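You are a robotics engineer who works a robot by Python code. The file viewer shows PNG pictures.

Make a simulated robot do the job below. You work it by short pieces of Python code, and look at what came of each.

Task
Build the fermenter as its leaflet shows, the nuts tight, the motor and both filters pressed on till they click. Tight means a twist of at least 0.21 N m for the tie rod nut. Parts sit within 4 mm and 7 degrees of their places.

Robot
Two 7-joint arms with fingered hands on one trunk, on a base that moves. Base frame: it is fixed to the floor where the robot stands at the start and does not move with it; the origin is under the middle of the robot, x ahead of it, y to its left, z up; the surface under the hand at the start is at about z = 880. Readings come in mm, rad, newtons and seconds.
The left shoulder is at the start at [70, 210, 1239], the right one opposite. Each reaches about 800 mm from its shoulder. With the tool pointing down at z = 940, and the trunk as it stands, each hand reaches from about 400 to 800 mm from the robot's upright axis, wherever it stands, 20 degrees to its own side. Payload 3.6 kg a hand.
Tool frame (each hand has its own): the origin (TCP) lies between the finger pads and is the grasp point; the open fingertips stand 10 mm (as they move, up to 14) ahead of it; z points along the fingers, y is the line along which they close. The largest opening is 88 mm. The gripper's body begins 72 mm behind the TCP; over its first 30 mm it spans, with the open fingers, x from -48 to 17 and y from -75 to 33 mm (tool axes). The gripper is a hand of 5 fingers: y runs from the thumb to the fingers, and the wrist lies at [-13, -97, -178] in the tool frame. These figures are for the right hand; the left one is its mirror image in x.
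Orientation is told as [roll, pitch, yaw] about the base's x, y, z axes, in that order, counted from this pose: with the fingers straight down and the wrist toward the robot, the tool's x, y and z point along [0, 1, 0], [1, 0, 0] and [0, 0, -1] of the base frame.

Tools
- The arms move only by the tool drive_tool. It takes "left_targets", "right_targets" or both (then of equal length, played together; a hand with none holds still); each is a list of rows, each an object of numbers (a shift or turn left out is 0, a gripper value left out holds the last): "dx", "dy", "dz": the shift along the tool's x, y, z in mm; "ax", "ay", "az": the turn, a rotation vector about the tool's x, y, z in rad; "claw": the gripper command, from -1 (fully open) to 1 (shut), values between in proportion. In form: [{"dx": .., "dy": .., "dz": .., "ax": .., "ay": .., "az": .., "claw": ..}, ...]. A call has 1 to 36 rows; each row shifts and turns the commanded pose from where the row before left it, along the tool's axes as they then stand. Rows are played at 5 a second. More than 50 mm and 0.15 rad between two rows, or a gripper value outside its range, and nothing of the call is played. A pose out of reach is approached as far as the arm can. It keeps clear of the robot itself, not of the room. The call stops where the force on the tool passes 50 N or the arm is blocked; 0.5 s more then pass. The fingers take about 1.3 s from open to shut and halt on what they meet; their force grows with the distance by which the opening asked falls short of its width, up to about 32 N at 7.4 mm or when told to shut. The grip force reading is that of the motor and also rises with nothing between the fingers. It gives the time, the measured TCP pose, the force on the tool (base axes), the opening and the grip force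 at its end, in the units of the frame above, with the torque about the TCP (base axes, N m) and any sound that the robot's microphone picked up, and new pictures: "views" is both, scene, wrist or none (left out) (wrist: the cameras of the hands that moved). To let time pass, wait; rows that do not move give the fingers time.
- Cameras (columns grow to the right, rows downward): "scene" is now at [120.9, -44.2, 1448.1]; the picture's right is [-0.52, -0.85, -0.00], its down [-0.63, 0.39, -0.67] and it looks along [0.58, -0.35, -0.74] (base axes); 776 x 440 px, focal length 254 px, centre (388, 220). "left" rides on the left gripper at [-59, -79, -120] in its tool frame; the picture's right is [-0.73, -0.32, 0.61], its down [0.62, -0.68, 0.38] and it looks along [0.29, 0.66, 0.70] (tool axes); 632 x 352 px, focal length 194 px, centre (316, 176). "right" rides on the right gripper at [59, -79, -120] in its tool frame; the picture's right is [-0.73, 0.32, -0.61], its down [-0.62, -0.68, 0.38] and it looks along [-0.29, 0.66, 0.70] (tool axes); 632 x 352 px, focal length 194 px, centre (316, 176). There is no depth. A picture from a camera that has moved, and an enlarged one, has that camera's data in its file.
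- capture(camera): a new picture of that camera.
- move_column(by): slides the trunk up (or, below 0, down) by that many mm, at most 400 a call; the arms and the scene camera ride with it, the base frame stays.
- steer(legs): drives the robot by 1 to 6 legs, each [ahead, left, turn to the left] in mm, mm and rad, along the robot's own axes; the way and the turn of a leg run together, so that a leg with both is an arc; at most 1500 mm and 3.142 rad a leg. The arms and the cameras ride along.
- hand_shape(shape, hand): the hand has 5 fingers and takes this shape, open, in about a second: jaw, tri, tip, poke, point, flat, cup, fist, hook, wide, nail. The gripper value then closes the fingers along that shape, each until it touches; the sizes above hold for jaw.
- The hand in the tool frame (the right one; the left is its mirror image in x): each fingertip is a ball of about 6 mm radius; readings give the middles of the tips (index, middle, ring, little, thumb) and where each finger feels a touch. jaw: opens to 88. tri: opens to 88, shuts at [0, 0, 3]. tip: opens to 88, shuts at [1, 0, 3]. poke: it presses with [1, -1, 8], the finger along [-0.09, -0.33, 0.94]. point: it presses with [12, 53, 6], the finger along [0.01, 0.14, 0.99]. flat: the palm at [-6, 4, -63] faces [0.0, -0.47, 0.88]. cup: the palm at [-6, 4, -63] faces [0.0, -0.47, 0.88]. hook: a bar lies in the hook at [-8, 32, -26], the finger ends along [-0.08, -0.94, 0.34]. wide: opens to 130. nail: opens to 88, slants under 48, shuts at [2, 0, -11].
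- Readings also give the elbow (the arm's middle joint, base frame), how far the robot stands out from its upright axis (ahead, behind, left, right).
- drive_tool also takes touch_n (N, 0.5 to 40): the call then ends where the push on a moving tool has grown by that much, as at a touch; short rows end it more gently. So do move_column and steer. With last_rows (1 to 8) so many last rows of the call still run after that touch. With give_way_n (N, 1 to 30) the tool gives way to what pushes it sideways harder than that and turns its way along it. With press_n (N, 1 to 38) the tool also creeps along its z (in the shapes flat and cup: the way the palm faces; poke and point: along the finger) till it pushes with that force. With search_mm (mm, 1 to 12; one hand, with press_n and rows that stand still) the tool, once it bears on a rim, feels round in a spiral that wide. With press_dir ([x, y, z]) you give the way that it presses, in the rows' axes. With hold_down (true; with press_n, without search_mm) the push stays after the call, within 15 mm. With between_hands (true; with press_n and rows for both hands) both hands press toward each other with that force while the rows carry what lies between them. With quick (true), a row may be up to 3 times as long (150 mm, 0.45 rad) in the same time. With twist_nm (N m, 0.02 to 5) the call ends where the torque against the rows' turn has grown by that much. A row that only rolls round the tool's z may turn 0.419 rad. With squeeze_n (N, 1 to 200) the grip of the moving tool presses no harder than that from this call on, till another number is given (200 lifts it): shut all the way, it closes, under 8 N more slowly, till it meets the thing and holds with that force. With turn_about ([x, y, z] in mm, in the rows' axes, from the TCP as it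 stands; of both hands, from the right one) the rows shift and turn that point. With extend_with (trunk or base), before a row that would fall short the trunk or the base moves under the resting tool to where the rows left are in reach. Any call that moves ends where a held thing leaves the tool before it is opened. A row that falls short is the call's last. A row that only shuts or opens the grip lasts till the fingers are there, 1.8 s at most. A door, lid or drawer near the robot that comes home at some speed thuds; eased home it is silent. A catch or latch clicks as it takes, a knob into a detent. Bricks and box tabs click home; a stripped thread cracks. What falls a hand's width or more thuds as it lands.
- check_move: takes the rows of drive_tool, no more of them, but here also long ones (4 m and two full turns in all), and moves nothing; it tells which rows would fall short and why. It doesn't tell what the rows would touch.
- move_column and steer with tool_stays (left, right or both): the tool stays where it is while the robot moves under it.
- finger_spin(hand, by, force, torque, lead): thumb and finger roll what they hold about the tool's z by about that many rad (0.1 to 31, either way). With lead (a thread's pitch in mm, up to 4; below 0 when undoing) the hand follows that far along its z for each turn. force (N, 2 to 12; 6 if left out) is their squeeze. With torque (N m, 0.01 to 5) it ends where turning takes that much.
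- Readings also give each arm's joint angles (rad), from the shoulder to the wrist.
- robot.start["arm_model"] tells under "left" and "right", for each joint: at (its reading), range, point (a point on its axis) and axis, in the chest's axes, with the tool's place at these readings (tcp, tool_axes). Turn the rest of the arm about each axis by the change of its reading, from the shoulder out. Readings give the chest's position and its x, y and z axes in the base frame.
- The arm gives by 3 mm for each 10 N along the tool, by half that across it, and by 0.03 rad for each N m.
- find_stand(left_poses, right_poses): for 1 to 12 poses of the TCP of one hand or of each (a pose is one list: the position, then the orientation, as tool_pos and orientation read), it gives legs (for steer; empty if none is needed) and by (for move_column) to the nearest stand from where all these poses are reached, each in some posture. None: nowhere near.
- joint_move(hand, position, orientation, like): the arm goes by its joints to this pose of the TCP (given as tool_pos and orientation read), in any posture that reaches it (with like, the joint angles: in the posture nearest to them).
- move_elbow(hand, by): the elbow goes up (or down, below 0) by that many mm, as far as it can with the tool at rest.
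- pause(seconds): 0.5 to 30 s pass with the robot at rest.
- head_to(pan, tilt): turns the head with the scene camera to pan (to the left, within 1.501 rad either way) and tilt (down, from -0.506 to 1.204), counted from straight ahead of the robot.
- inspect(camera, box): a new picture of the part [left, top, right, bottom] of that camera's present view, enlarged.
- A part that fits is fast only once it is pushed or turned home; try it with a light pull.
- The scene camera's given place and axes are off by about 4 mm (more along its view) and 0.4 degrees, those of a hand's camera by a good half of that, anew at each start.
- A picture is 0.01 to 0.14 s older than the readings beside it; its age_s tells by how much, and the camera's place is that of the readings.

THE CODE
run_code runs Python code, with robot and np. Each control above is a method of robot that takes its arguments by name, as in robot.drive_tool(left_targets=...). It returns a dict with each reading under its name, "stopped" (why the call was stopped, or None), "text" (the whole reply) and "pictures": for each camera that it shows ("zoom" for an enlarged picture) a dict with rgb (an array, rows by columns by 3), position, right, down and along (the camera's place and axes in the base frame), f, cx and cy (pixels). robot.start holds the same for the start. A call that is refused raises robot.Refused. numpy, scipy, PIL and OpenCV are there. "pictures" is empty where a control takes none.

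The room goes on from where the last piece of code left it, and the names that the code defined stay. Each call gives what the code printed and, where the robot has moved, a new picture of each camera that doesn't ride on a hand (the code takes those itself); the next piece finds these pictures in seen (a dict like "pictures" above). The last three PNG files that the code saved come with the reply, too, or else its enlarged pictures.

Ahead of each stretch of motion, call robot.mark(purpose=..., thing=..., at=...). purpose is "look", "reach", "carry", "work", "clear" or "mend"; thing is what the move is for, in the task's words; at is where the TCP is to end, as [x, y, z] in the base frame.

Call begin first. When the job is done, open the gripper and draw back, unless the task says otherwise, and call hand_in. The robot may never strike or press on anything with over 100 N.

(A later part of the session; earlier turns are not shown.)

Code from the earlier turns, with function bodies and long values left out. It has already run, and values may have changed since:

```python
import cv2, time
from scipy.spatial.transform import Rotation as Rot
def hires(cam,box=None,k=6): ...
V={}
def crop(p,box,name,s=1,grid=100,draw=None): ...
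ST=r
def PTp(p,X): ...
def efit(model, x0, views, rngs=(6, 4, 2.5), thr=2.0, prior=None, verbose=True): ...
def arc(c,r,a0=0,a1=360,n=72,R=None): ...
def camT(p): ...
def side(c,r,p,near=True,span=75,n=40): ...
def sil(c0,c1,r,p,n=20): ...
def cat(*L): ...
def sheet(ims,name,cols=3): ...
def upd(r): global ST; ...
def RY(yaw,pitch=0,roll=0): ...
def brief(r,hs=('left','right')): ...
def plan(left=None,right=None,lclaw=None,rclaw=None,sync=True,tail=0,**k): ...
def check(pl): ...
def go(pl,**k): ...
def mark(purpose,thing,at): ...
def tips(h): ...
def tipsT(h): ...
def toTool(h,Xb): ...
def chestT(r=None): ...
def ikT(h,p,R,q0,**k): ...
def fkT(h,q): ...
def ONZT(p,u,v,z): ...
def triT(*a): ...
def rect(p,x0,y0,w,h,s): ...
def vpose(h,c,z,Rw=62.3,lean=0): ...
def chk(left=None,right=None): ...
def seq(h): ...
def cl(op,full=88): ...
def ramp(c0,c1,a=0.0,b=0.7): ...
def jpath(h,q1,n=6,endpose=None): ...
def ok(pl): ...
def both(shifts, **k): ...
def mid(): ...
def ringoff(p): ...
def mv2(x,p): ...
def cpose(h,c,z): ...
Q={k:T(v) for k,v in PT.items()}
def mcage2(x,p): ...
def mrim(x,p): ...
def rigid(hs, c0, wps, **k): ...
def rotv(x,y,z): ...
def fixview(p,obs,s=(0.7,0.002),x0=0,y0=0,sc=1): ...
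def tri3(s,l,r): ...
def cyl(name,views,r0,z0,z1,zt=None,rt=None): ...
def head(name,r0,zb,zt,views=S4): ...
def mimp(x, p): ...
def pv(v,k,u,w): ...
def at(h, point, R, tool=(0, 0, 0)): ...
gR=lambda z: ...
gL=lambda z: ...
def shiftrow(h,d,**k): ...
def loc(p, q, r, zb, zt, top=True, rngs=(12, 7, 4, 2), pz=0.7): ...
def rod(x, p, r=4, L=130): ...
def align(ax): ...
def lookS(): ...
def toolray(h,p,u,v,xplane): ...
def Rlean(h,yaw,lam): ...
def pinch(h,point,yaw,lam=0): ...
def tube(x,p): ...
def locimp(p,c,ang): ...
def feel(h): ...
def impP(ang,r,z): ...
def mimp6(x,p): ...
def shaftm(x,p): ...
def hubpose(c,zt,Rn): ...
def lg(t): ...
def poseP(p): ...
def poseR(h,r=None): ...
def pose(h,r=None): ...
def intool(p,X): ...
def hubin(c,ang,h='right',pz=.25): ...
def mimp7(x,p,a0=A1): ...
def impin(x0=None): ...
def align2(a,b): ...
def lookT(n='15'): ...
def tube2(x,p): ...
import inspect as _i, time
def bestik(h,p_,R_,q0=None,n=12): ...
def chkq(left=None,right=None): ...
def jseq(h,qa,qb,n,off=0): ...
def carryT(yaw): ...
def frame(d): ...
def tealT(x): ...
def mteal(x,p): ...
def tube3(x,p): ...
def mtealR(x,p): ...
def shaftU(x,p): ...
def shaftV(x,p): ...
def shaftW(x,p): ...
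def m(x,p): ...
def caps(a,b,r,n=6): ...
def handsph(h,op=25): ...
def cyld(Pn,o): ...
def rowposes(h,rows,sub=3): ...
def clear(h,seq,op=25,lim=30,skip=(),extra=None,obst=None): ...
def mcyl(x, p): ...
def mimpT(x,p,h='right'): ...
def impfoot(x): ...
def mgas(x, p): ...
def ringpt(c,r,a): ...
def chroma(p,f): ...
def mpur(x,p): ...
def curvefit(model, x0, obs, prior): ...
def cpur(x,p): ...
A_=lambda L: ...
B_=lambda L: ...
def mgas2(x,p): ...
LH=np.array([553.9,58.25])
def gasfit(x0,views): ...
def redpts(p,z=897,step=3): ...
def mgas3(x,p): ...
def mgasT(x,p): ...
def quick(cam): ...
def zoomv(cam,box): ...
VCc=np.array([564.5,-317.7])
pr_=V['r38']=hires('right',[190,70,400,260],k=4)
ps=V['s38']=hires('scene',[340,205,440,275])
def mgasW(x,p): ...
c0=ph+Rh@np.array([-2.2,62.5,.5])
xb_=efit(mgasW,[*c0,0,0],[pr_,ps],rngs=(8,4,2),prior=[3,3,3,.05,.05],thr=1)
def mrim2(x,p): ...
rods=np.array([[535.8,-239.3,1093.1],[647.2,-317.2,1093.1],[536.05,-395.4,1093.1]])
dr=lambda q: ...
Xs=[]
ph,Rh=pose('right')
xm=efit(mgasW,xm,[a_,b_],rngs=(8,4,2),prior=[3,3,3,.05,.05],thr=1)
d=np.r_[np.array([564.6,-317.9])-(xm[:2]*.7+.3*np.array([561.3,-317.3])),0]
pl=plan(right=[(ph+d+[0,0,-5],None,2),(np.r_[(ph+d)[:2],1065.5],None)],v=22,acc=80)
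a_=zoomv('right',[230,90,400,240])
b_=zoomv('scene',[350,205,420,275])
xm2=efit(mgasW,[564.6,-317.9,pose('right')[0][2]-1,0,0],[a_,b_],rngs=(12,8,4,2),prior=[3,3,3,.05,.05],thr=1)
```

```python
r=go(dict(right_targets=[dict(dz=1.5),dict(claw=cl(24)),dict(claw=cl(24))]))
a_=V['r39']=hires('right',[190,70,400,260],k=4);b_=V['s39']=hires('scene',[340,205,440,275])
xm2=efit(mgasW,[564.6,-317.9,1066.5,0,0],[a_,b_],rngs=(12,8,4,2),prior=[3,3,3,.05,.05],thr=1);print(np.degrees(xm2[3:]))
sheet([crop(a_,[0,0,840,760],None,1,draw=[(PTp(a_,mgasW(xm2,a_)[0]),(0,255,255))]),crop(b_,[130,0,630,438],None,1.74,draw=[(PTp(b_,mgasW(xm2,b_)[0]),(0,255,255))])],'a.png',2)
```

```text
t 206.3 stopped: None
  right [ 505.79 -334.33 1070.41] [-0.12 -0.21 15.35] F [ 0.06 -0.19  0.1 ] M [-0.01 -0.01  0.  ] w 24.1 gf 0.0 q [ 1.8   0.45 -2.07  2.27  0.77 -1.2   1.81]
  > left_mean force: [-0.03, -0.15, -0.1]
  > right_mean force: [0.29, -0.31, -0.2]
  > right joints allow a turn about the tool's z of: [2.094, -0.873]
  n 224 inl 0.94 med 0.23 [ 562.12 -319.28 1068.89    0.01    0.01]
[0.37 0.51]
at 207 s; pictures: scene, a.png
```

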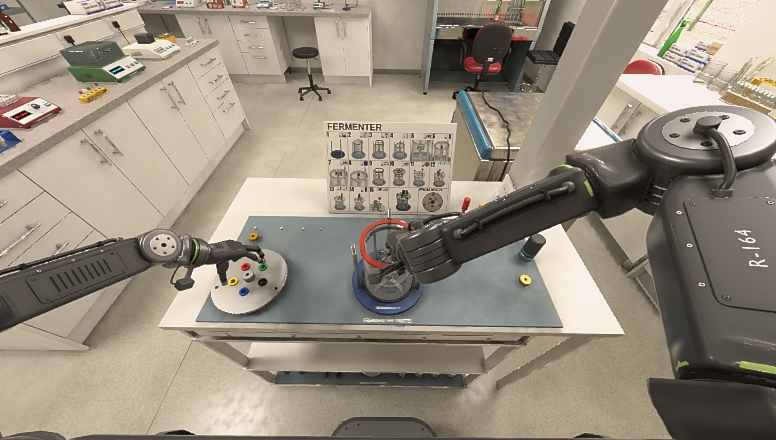

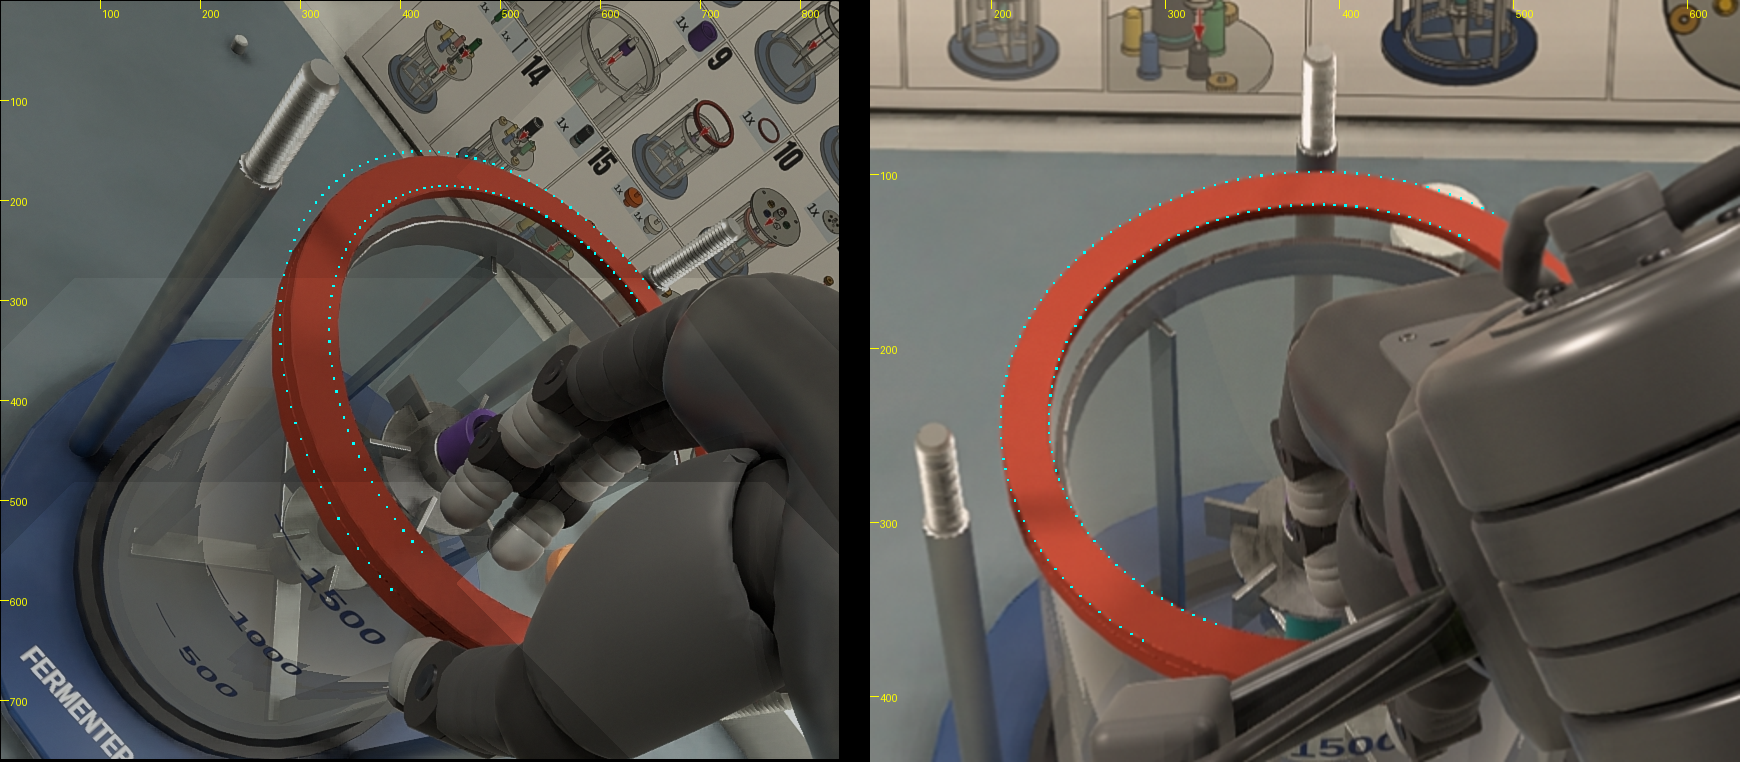

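```python
def mgasR(x,p):
    Ri=Rot.from_rotvec([x[3],x[4],0]).as_matrix();c=np.array(x[:3])
    return cat(arc(c,70.1,5,185,70,Ri),arc(c,59.7,5,190,70,Ri))
for z0_ in (1065.5,1068):
    xa=efit(mgasR,[565.5,-319.3,z0_,0,0],[a_],rngs=(8,4,2),prior=[3,3,3,.05,.05],thr=1)
xs_=efit(mgasW,[564.6,-319,1065.5,0,0],[b_],rngs=(8,4,2),prior=[3,3,.01,.05,.05],thr=1)
def rodm(x,p,c):
    return cat(sil([c[0]+x[0],c[1]+x[1],1000],[c[0]+x[0],c[1]+x[1],1064],5,p,14),side(np.array([c[0]+x[0],c[1]+x[1],1093.1+x[2]]),3.5,p,False,70,10))
sheet([crop(a_,[150,0,840,760],None,1.2,draw=[(PTp(a_,mgasR(xa,a_)[0]),(0,255,255)),(PTp(a_,np.vstack([arc(a,3.6,n=12)[0] for a in rods])),(0,255,0)),(PTp(a_,np.vstack([arc(a*[1,1,0]+[0,0,1066],5,n=16)[0] for a in rods])),(255,0,255))]),crop(b_,[130,0,630,438],None,1.74,draw=[(PTp(b_,mgasW(xs_,b_)[0]),(0,255,255)),(PTp(b_,np.vstack([arc(a*[1,1,0]+[0,0,1066],5,n=16)[0] for a in rods])),(255,0,255))])],'a.png',2)
```

```text
n 107 inl 0.92 med 0.34 [ 562.34 -321.26 1069.07    0.02    0.01]
  n 138 inl 0.98 med 0.21 [ 566.45 -319.86 1066.56   -0.      0.  ]
  n 156 inl 0.99 med 0.04 [ 564.78 -318.79 1065.5     0.      0.  ]
at 207 s; pictures: a.png
```

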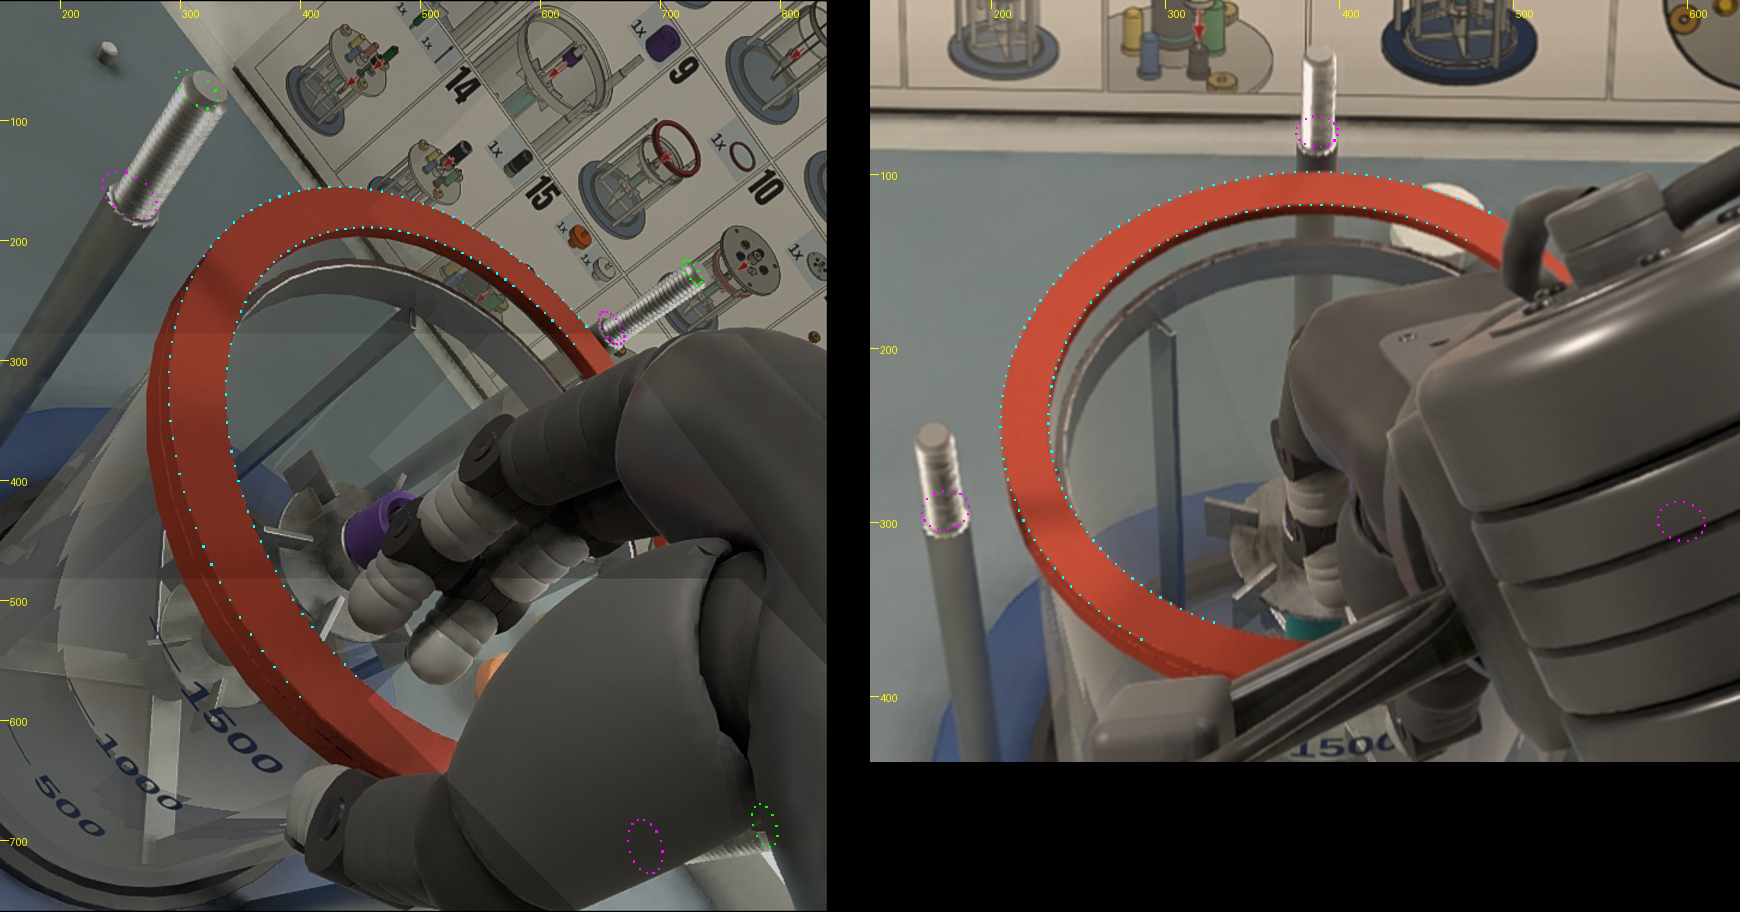

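```python
p=V['l40']=hires('left',[230,90,520,352],k=4)
PORT={'blue':180,'yellow':108,'red':36,'green':-36,'black':-108}
def lidR(x): return Rot.from_rotvec([x[3],x[4],0]).as_matrix()@Rot.from_rotvec([0,0,x[5]]).as_matrix()
def mlid(x,p,what='bphr'):
    # x: centre of the lid's top face, tilt about w and u, turn
    Ri=lidR(x);c=np.array(x[:3]);L=[];P3=lambda r,a,z:c+Ri@np.array([r*np.cos(np.radians(a)),r*np.sin(np.radians(a)),z])
    if 'b' in what: L+=[arc(P3(0,0,19.8),5,0,360,16,Ri)]
    if 'p' in what: L+=[arc(P3(41,a,5.3),LP[0],0,360,20,Ri) for a in PORT.values()]
    if 'h' in what: L+=[arc(P3(83,a,0),LP[1],0,360,14,Ri) for a in (0,110,-110)]
    if 'r' in what: L+=[arc(c,LP[2],0,360,90,Ri)]
    return cat(*L)
LP=[12.3,5.2,98]
x0=np.array([*LH,908.6,0,0,0.002])
crop(p,[0,0,1160,1048],'a.png',1,draw=[(PTp(p,mlid(x0,p)[0]),(0,255,255)),(PTp(p,tipsT('left')),(0,255,0))])
```

```text
at 210 s; pictures: a.png
```

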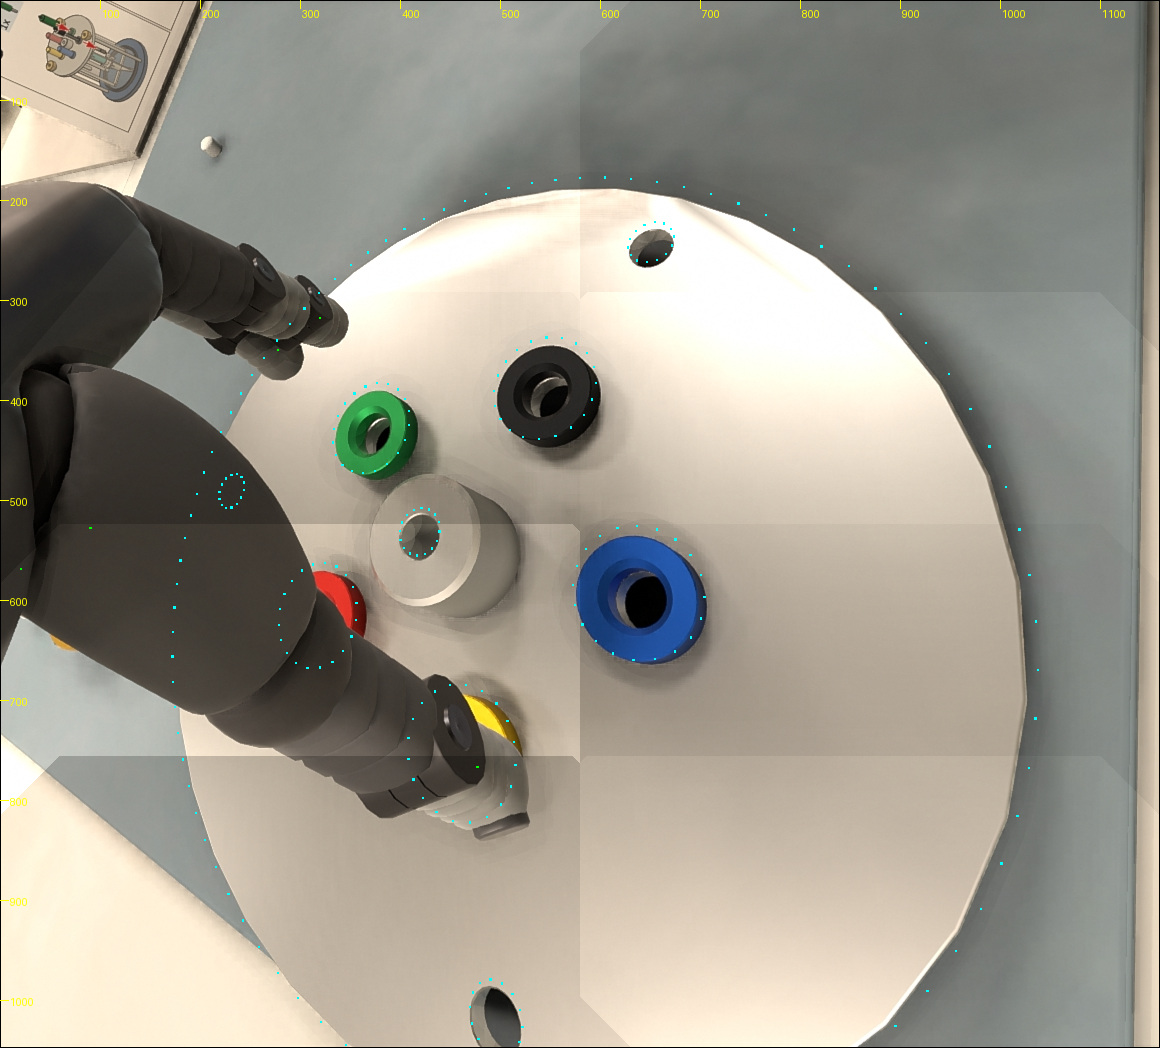

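```python
def mlid(x,p,ports=('blue','green','black'),holes=(110,-110),boss=True,rim=None,LPx=None):
    LPx=LP if LPx is None else LPx
    Ri=lidR(x);c=np.array(x[:3]);L=[];P3=lambda r,a,z:c+Ri@np.array([r*np.cos(np.radians(a)),r*np.sin(np.radians(a)),z])
    v=Ri.T@(camT(p)-c)
    if boss: L+=[arc(P3(0,0,LPx[5]),LPx[3],0,360,16,Ri)]
    for k in ports:
        q=P3(41,PORT[k],LPx[6]);v=Ri.T@(camT(p)-q);a0=np.degrees(np.arctan2(v[1],v[0]))
        L+=[arc(q,LPx[0],a0+110,a0+250,12,Ri),arc(P3(41,PORT[k],0),LPx[0],a0-60,a0+60,8,Ri),arc(q,LPx[4],0,360,14,Ri)]
    L+=[arc(P3(83,a,0),LPx[1],0,360,16,Ri) for a in holes]
    if rim: L+=[arc(c,LPx[2],rim[0],rim[1],50,Ri)]
    return cat(*L)
LP=np.array([12.,5.2,96,5,7.2,19.8,5.])
xl=efit(lambda x,p:mlid(x[:6],p,rim=(110,300),LPx=x[6:]),np.r_[553.3,59.8,908.6,0,0,0.002,LP],[p],rngs=(8,5,3,2),prior=[3,3,3,.003,.003,.02,1,1,2,1,1,1,1],thr=1)
LP=xl[6:];xl=xl[:6]
bx=efit(mcyl,[*xl[:2],14,xl[2],xl[2]+LP[5]-1],[p],rngs=(8,4,2),prior=[.01,.01,1,.01,1],thr=1)
crop(p,[200,150,1100,1048],'a.png',1.3,draw=[(PTp(p,mlid(xl,p,rim=(110,300))[0]),(0,255,255)),(PTp(p,mcyl(bx,p)[0]),(255,0,255)),(PTp(p,tipsT('left')),(0,255,0))]);print(pose('left')[0])
```

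```text
n 180 inl 0.95 med 0.22 [553.99  59.32 907.97   0.     0.     0.    11.34   5.04  96.39   4.78   7.06  19.63   5.86]
  n 51 inl 0.86 med 0.49 [553.99  59.32  13.95 907.97 926.36]
[552.88  56.64 951.18]
at 210 s; pictures: a.png
```

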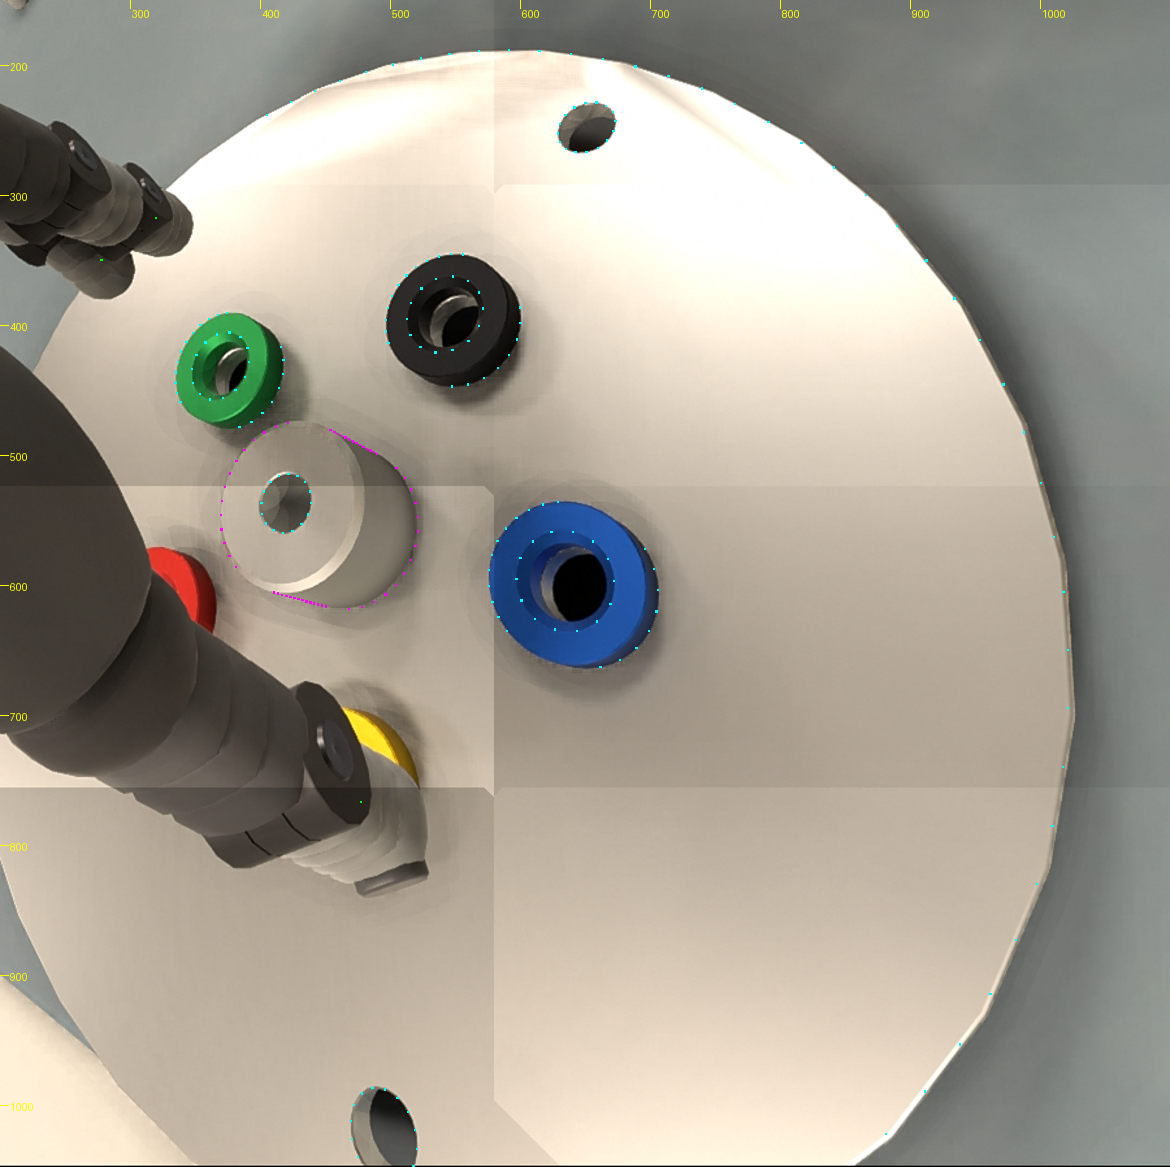

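```python
LH=xl[:2].copy();NR=np.array([567.35,-698.3])
pr0=pose('right')[0]
wr=[(pr0+[0,0,65],None,20),(np.array([520,-620,1135]),None,120),(np.r_[NR,990],RY(20),30),(np.r_[NR,925],RY(20))]
tg=at('left',np.r_[LH,924.3],RY(-45),(0.8,0.3,0))
pl=plan(left=[(tg[0]+[0,0,14],tg[1],5),tg],right=wr,lclaw=ramp(cl(80),cl(40),0,.55),rclaw=ramp(cl(24),cl(44),.4,.8),v=240,acc=400)
clear('right',pl,44);clear('right',[wr[-1]],88)
if ok(pl):
    mark('reach','lid',tg[0]);r=go(pl);print(tips('left')[[0,1,4]].tolist())
    p=V['l41']=hires('left',[230,90,520,352],k=4)
    xl2=efit(lambda x,p:mlid(x,p,rim=(110,300),ports=('blue','black')),xl,[p],rngs=(8,5,3,2),prior=[3,3,3,.003,.003,.02],thr=1);print(intool(p,xl2[:3]+[0,0,19.6]))
    crop(p,[100,50,1100,1048],'a.png',1,draw=[(PTp(p,mlid(xl2,p,rim=(110,300))[0]),(0,255,255)),(PTp(p,tipsT('left')),(0,255,0))])
```

```text
right clear {'rodC': (20.6, 0, [-38.0, 16.0, -44.0]), 'vessel': (-0.5, 0, [0.0, 28.0, 2.0]), 'motor': (26.2, 45, [-38.0, 17.0, -54.0])} of 46
right clear {'motor': (26.2, 0, [-38.0, 17.0, -54.0])} of 1
t 215.8 stopped: None
  left [552.77  56.54 924.09] [ -0.18   0.02 -44.76] F [ 0.21 -0.36 -0.4 ] M [-0.01  0.02  0.  ] w 40.3 gf 0.0 q [ 0.98  1.29 -1.55  1.55  2.   -0.51 -0.93]
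  right [ 562.62 -699.35  924.3 ] [ 0.23 -0.03 19.74] F [-0.81 -1.17 -0.4 ] M [-0.01  0.02 -0.04] w 42.3 gf 0.1 q [ 1.38  1.31 -2.07  1.67  1.21 -0.25  0.29]
  > left joints allow a turn about the tool's z of: [1.745, -0.175]
  > right joints allow a turn about the tool's z of: [0.0, 0.0]
[[-7.1, 25.9, 3.4], [8.3, 25.6, 2.8], [-0.5, -25.8, 1.9]]
  n 139 inl 0.96 med 0.25 [553.63  58.34 907.43   0.     0.     0.  ]
[ 1.88 -0.65 -2.94]
at 216 s; pictures: scene, a.png
```

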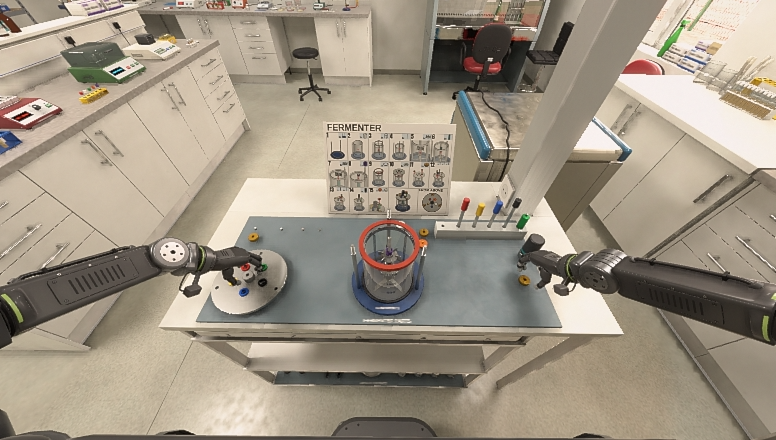

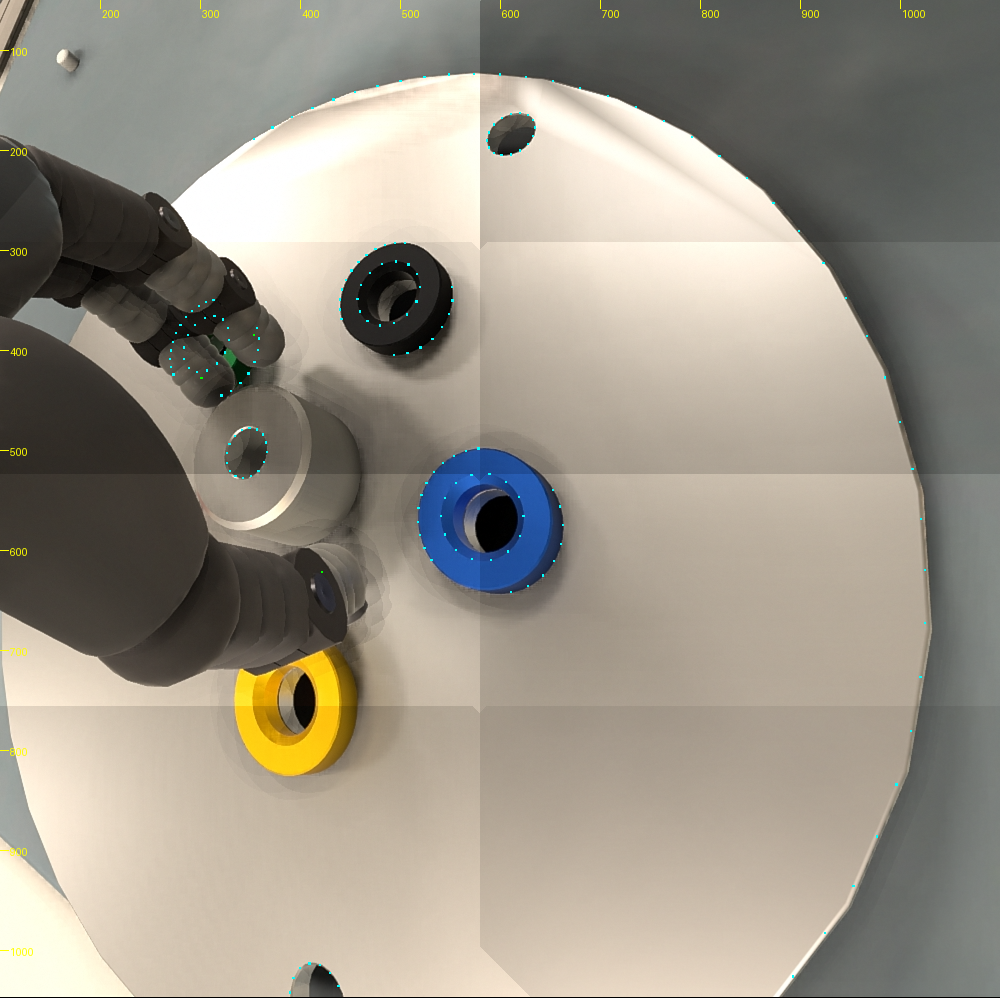

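```python
r=go(dict(left_targets=[dict(dx=1.3,dy=-0.6,dz=1.3,claw=cl(36)),dict(claw=1.0)]),squeeze_n=25);print(tips('left')[[0,1,4]].tolist())
ph,Rh=pose('left');mark('carry','lid',[564.4,-317.4,1135])
r=go(plan(left=[(ph+[0,0,24],None)],v=50,acc=120,tail=2));print(tips('left')[[0,1,4]].tolist())
p=V['l42']=hires('left',[230,90,520,352],k=3);ph,Rh=pose('left')
xl3=efit(lambda x,p:mlid(x,p,rim=(110,300),ports=('blue','black')),xl2+[0,0,22,0,0,0],[p],rngs=(12,8,5,3,2),prior=[3,3,3,.03,.03,.03],thr=1);print(intool(p,xl3[:3]),np.degrees(xl3[3:]))
crop(p,[50,0,870,786],'a.png',1.2,draw=[(PTp(p,mlid(xl3,p,rim=(110,300))[0]),(0,255,255)),(PTp(p,tipsT('left')),(0,255,0))])
```

```text
t 217.7 stopped: None
  left [553.91  57.72 923.48] [ -0.16  -0.1  -44.8 ] F [ 1.06 -1.15  0.1 ] M [-0.03  0.02  0.05] w 17.2 gf 25.4 q [ 0.97  1.29 -1.55  1.55  2.01 -0.51 -0.94]
  > left_touch: [[-6.4, 12.1, 2.4], [5.1, 13.4, 3.3], -, -, [-1.3, -13.0, 2.3]]
  > left joints allow a turn about the tool's z of: [1.745, -0.175]
[[-9.0, 14.5, 3.6], [5.3, 16.2, 3.6], [-0.8, -16.0, 1.7]]
t 219.2 stopped: None
  left [554.54  59.66 948.  ] [ -0.18  -0.06 -44.78] F [-0.25  0.14 -6.1 ] M [-0.02  0.02  0.01] w 15.3 gf 25.1 q [ 1.01  1.33 -1.53  1.61  1.96 -0.55 -0.87]
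  > left_mean force: [-0.27, 0.23, -6.3]
  > left_touch: [[-8.7, 11.3, 3.0], [4.1, 13.2, 4.6], -, -, [-2.4, -12.3, 2.2]]
  > right_mean force: [0.33, 0.41, 0.59]
  > left joints allow a turn about the tool's z of: [1.571, -0.175]
[[-11.3, 12.8, 3.3], [5.6, 14.7, 3.0], [-2.0, -17.2, 2.2]]
  n 143 inl 0.94 med 0.24 [552.88  59.57 931.16  -0.02   0.02   0.  ]
[-1.19 -1.13 16.84] [-1.22  1.28  0.  ]
at 219 s; pictures: scene, a.png
```

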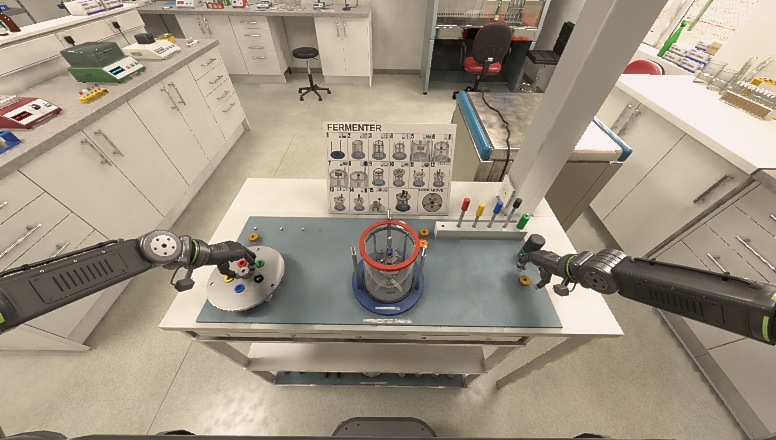

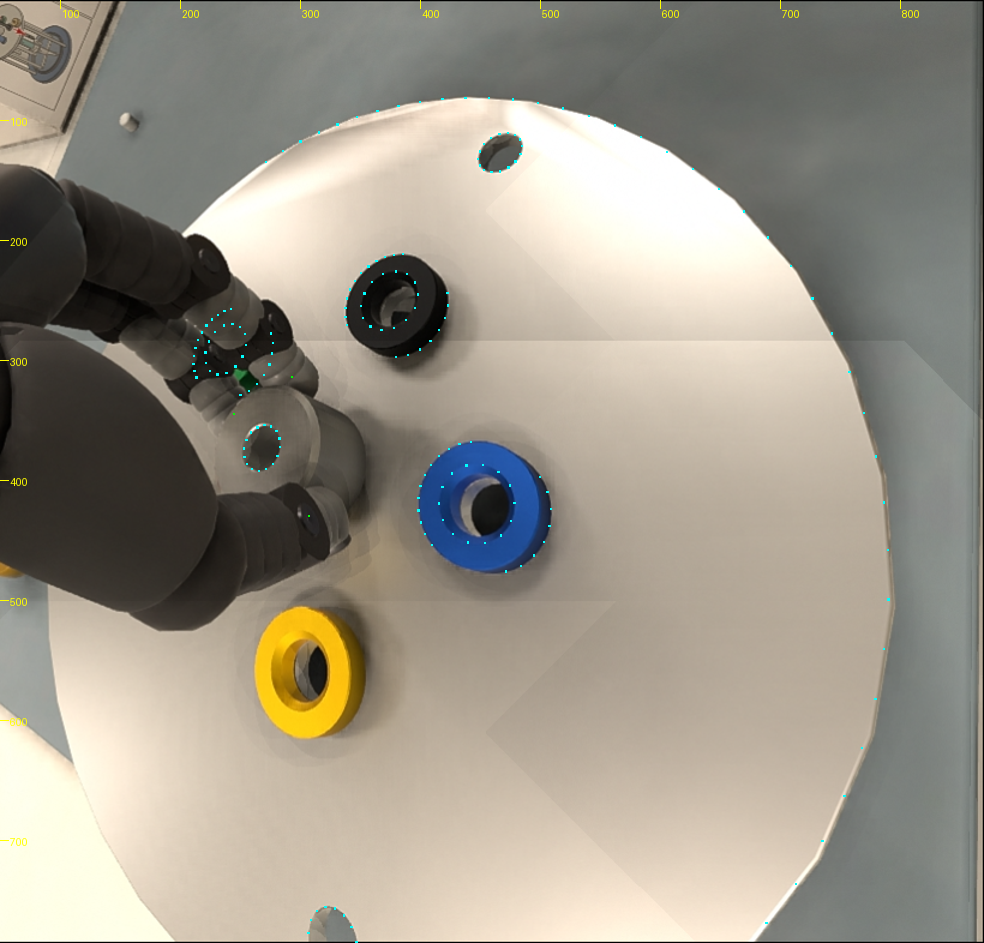

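```python
mark('reach','tie rod nut',np.r_[NR,902]);r=upd(robot.hand_shape(shape='tip',hand='right'));brief(r,['left']);print(tips('left')[[0,1,4]].tolist())
def lidnow(x0,ports=('blue','black'),views=None,box=[260,110,510,352],rngs=(8,5,3,2)):
    p=zoomv('left',box)
    x=efit(lambda x,p:mlid(x,p,rim=(140,290),ports=ports,holes=(-110,)),x0,[p],rngs=rngs,prior=[3,3,3,.03,.03,.03],thr=1);print('in tool',intool(p,x[:3]),np.degrees(x[3:]));return x,p
xl4,p=lidnow(xl3)
crop(p,[100,0,530,352],'a.png',2.2,draw=[(PTp(p,mlid(xl4,p,rim=(110,300))[0]),(0,255,255)),(PTp(p,tipsT('left')),(0,255,0))])
```

```text
t 220.1 stopped: None
  left [554.5   59.74 947.9 ] [ -0.19  -0.06 -44.78] F [-0.23  0.45 -6.7 ] M [ 0.01 -0.01  0.03] w 16.5 gf 24.4 q [ 1.01  1.33 -1.53  1.61  1.96 -0.55 -0.87]
  > left_touch: [[-2.7, 14.3, 3.4], [6.6, 11.5, 5.3], -, -, [-6.9, -12.8, 1.9]]
[[-3.5, 15.3, 4.2], [9.5, 12.9, 2.2], [-8.0, -15.6, 1.7]]
  n 120 inl 0.89 med 0.28 [552.56  60.32 930.86   0.     0.04   0.11]
in tool [-0.9  -1.81 17.03] [0.15 2.4  6.07]
at 220 s; pictures: scene, a.png
```

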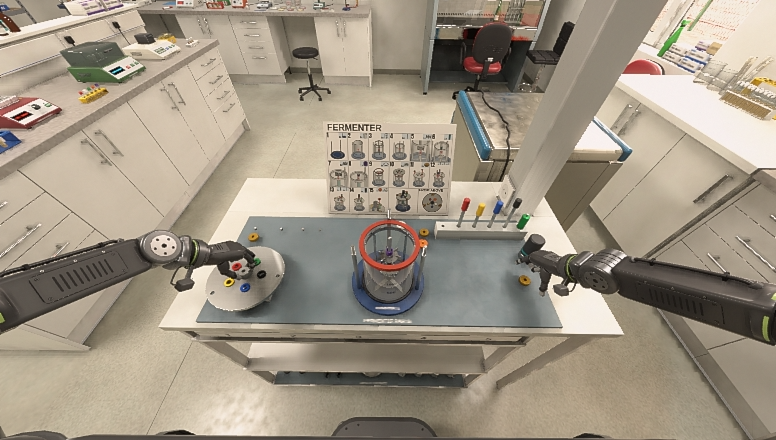

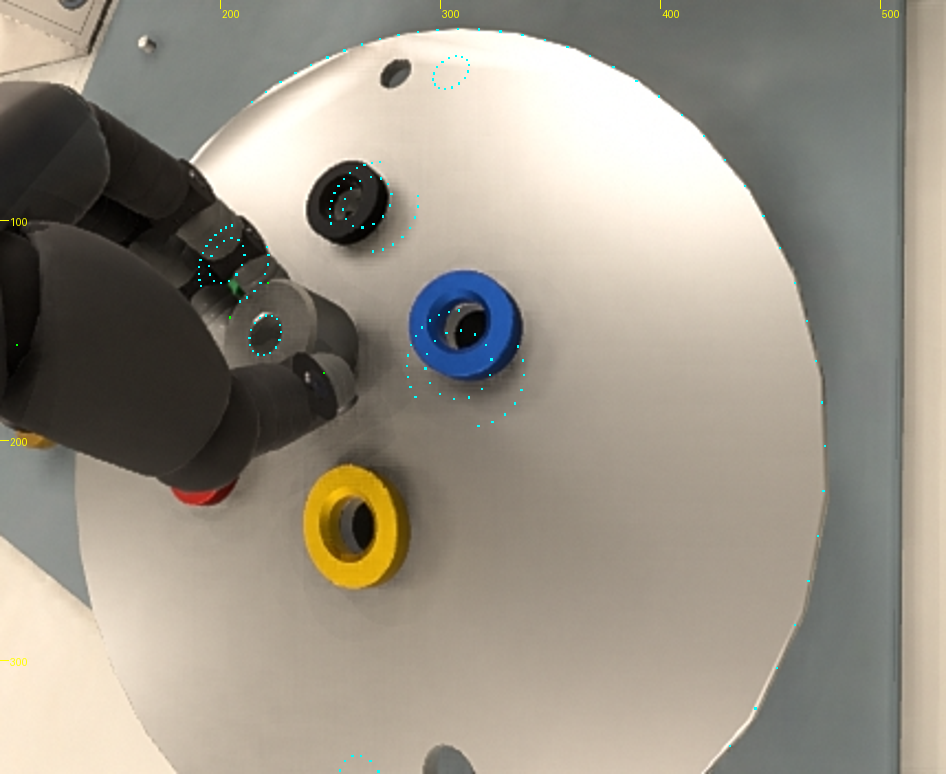

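```python
def blob(p,name):
    a=p['rgb'].astype(float);R_,G_,B_=a[...,0],a[...,1],a[...,2]
    mk={'blue':(B_>1.6*R_)&(B_>70)&(B_>1.25*G_),'yellow':(R_>170)&(G_>120)&(B_<.4*G_),'red':(R_>2.2*G_)&(R_>110),'green':(G_>1.5*R_)&(G_>1.3*B_)&(G_>60)}[name]
    n,lab,st,ce=cv2.connectedComponentsWithStats(mk.astype(np.uint8))
    if n<2: return None
    i=1+st[1:,4].argmax();h_=cv2.convexHull(np.argwhere(lab==i)[:,::-1].astype(np.int32));M=cv2.moments(h_);return np.array([M['m10']/M['m00']+.5,M['m01']/M['m00']+.5])
def lidang(z):
    p=zoomv('left',[260,110,510,352]);b=ONZT(p,*blob(p,'blue'),z+3);y=ONZT(p,*blob(p,'yellow'),z+3);d=y-b
    return np.degrees(np.arctan2(d[1],d[0]))-54,p
mark('mend','lid',pose('left')[0])
for i in range(4):
    r=upd(robot.drive_tool(left_targets=[dict(claw=1.0,dz=0.0)],squeeze_n=13))
    an,p=lidang(931);print(r['time'],r['stopped'],r['left_gripper_force'],r['left_grip_width'],tips('left')[[0,1,4]].tolist(),'angle %.1f'%an)
xl4,p=lidnow(np.r_[xl4[:5],np.radians(an)],ports=('blue','black','yellow'))
crop(p,[100,0,530,352],'a.png',2.2,draw=[(PTp(p,mlid(xl4,p,rim=(110,300))[0]),(0,255,255)),(PTp(p,tipsT('left')),(0,255,0))])
```

```text
220.9 None 13.9 15.2 [[-8.1, 12.5, 2.6], [5.6, 16.9, 4.2], [8.9, -16.0, 2.0]] angle -20.0
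221.6 None 12.9 18.0 [[-7.9, 14.4, 4.3], [7.0, 14.8, 3.0], [-0.2, -17.8, 2.3]] angle -1.3
221.9 None 12.5 17.6 [[-7.9, 14.4, 4.3], [6.7, 16.5, 3.2], [0.5, -17.9, 3.5]] angle -2.7
222.2 None 13.2 17.6 [[-7.9, 14.4, 4.3], [6.7, 16.5, 3.2], [0.5, -17.9, 3.5]] angle -2.7
  n 174 inl 0.99 med 0.24 [553.21  60.95 929.73  -0.01   0.04  -0.05]
in tool [ 0.1  -1.76 18.17] [-0.65  2.51 -2.99]
at 222 s; pictures: scene, a.png
```

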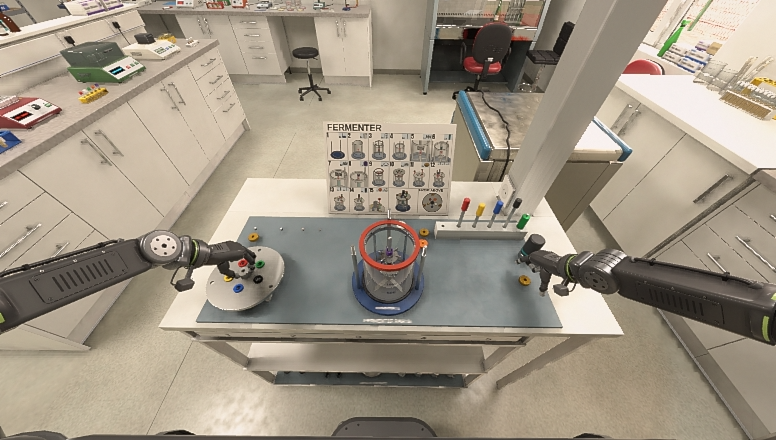

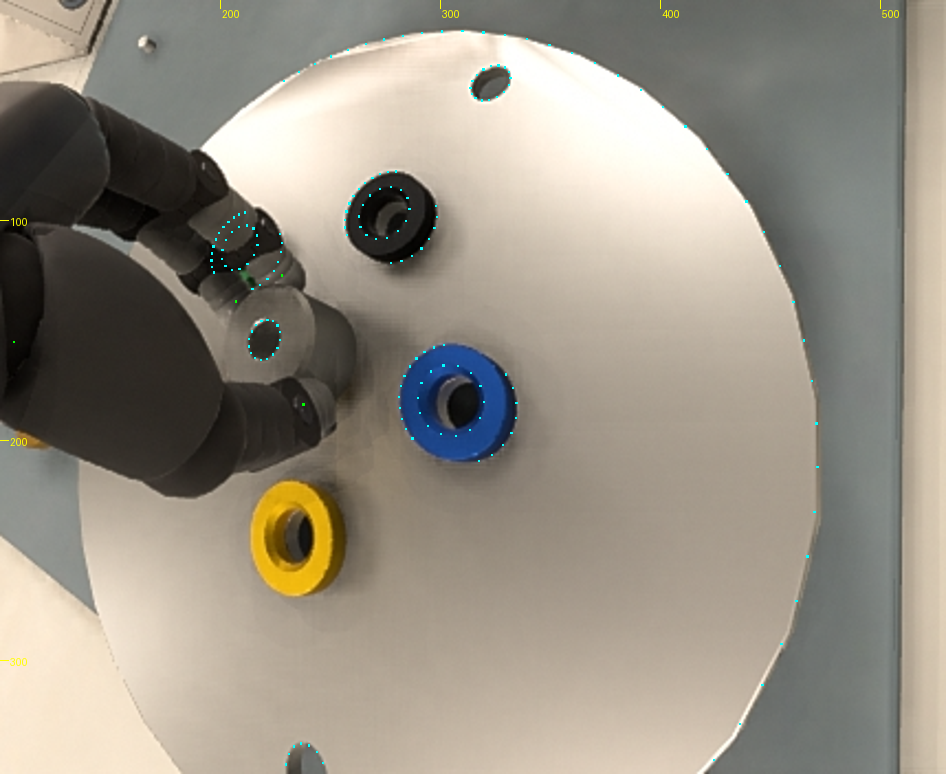

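```python
r=upd(robot.pause(seconds=2.0));brief(r,['left']);print(tips('left')[[0,1,4]].tolist())
xl5,p=lidnow(xl4,ports=('blue','black','yellow'))
```

```text
t 224.2 stopped: None
  left [554.44  59.61 947.9 ] [ -0.19  -0.07 -44.78] F [ 0.59 -0.25 -6.  ] M [ 0.03 -0.   -0.04] w 18.3 gf 13.7 q [ 1.01  1.33 -1.53  1.61  1.96 -0.55 -0.87]
  > left_mean force: [0.11, 0.07, -6.5]
  > left_touch: [[-6.1, 11.9, 4.0], [4.5, 12.8, 2.3], -, -, [-1.0, -14.0, 3.2]]
  > right_mean force: [0.05, -0.16, 0.26]
[[-7.9, 14.4, 4.3], [6.7, 16.5, 3.2], [-1.1, -17.2, 1.6]]
  n 176 inl 0.98 med 0.25 [553.04  60.5  929.82  -0.01   0.05  -0.03]
in tool [-0.29 -1.64 18.08] [-0.46  2.94 -1.5 ]
at 224 s; pictures: scene, 1145_zoom.png
```

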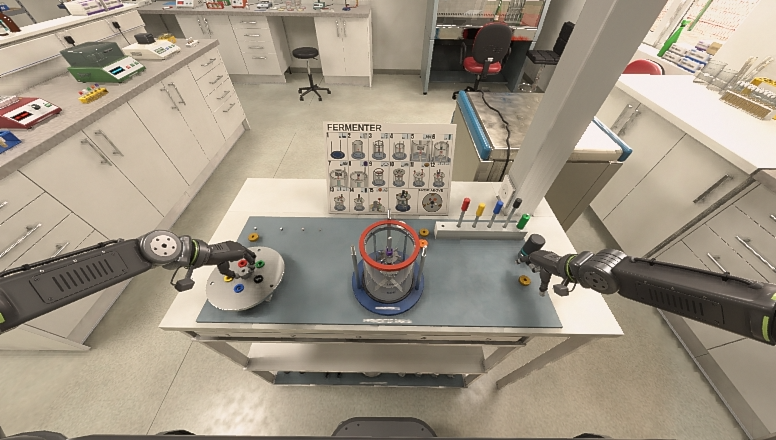

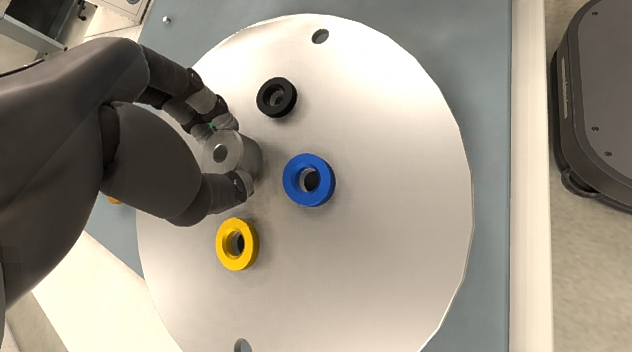

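```python
RC=np.array([564.3,-317.3]);Rrel=Rot.from_rotvec([0,0,np.radians(0.15)]).as_matrix()@lidR(xl5).T
pl=rigid(['left'],xl5[:3],[(np.array([555,55,1142.]),Rrel,110),(np.r_[RC,1142],Rrel,22),(np.r_[RC,1113],Rrel)],v=160,acc=170);print(len(pl['left_targets']))
if ok(pl):
    mark('carry','lid',np.r_[RC,1131]);r=go(pl);print(tips('left')[[0,1,4]].tolist())
    an,p=lidang(1113);print(an)
    xl6,p=lidnow(np.r_[RC,1113,0,0,np.radians(an)],ports=('blue','black','yellow'),rngs=(12,8,5,3,2))
    ps=V['s43']=zoomv('scene',[335,190,445,275])
    sheet([crop(p,[100,0,530,352],None,2,draw=[(PTp(p,mlid(xl6,p,rim=(110,300))[0]),(0,255,255))]),crop(ps,[100,0,676,440],None,1.6,draw=[(PTp(ps,mlid(xl6,ps,rim=(0,360),holes=(0,110,-110))[0]),(0,255,255))])],'a.png',2)
```

```text
23
t 228.5 stopped: stopped in row 20 (left hand): the held thing left the tool; the commanded pose is now the measured one
  left [ 561.71 -251.48 1161.73] [  2.46  -2.03 -43.47] F [ 0.07  0.12 -0.3 ] M [-0.05  0.03 -0.01] w 1.3 gf 0.1 q [ 1.45  0.79 -1.38  2.13  1.14 -1.15  0.62]
  > left joints allow a turn about the tool's z of: [1.92, -2.443]
  > stopped in row 20 (left hand): the held thing left the tool; the commanded pose is now the measured one
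[[-6.5, 6.6, 3.1], [6.6, 7.2, 4.2], [0.8, -7.9, 2.8]]
Traceback (most recent call last):
  File "code145", line 5, in <module>
    an,p=lidang(1113);print(an)
         ~~~~~~^^^^^^
  File "code143", line 8, in lidang
    p=zoomv('left',[260,110,510,352]);b=ONZT(p,*blob(p,'blue'),z+3);y=ONZT(p,*blob(p,'yellow'),z+3);d=y-b
                                                                      ~~~~^^^^^^^^^^^^^^^^^^^^^^^^^
TypeError: Value after * must be an iterable, not NoneType
at 229 s; pictures: scene, 1150_zoom.png
```

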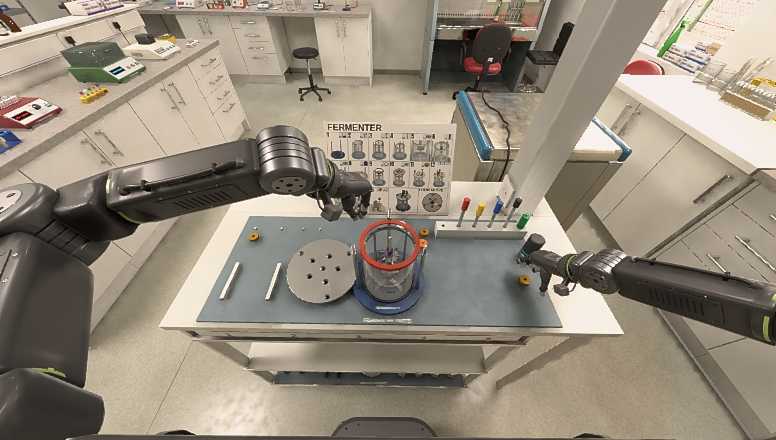

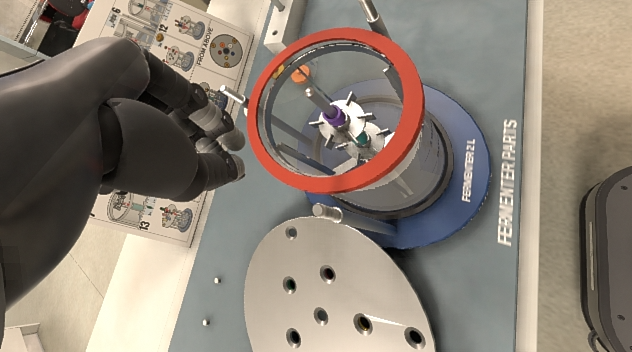

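```python
print(ST['text'])
time.sleep(1.0)
ps=V['s44']=hires('scene',[200,200,450,330],k=5)
crop(ps,[0,0,1250,650],'a.png',1.4)
p=V['l44']=hires('left',[200,0,520,352],k=3)
crop(p,[0,0,960,1056],'b.png',1)
```

```text
time: 228.5
left_tool_pos: [469.4, -398.4, 1160.5]
left_orientation: [0.042, -0.032, -1.037]
left_force: [0.1, 0.1, -0.3]
left_wrist_torque: [-0.04, 0.04, -0.01]
left_grip_width: 1.3
left_gripper_force: 0.1
left_shape: tri
left_fingertips: [[-6.5, 6.6, 3.1], [6.6, 7.2, 4.2], [21.5, -6.6, -47.1], [30.2, -6.9, -51.5], [0.8, -7.9, 2.8]]
left_joint angles: [1.452, 0.791, -1.382, 2.131, 1.14, -1.154, 0.616]
left_elbow: [396.1, -19.2, 1301.6]
right_tool_pos: [350.9, -828.4, 924.8]
right_orientation: [0.002, -0.004, 0.064]
right_force: [-0.2, 0.0, 0.6]
right_wrist_torque: [0.02, 0.0, 0.01]
right_grip_width: 83.0
right_gripper_force: 0.0
right_shape: tip
right_fingertips: [[0.1, 49.0, 2.8], [-8.0, -2.8, -38.3], [-21.0, -6.5, -45.4], [-31.7, -7.3, -51.7], [0.4, -50.3, 1.3]]
right_joint angles: [1.379, 1.309, -2.072, 1.679, 1.197, -0.257, 0.293]
right_elbow: [25.0, -852.4, 1288.1]
left joints allow a turn about the tool's z of: [1.92, -2.443]
trunk travel left (down, up): [-858.0, 82.0]
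robot x, y, heading: [-7.3, -328.3, -0.274]
stands out: [530.0, 267.0, 475.0, 564.0]
chest position: [-1.2, -328.9, 1322.3]
chest axes: [[0.963, -0.2697, -0.0021], [0.2697, 0.963, -0.0001], [0.0021, -0.0004, 1.0]]
head pan, tilt: [0.002, 0.848]
stopped in row 20 (left hand): the held thing left the tool; the commanded pose is now the measured one
at 233 s; pictures: a.png, b.png
```

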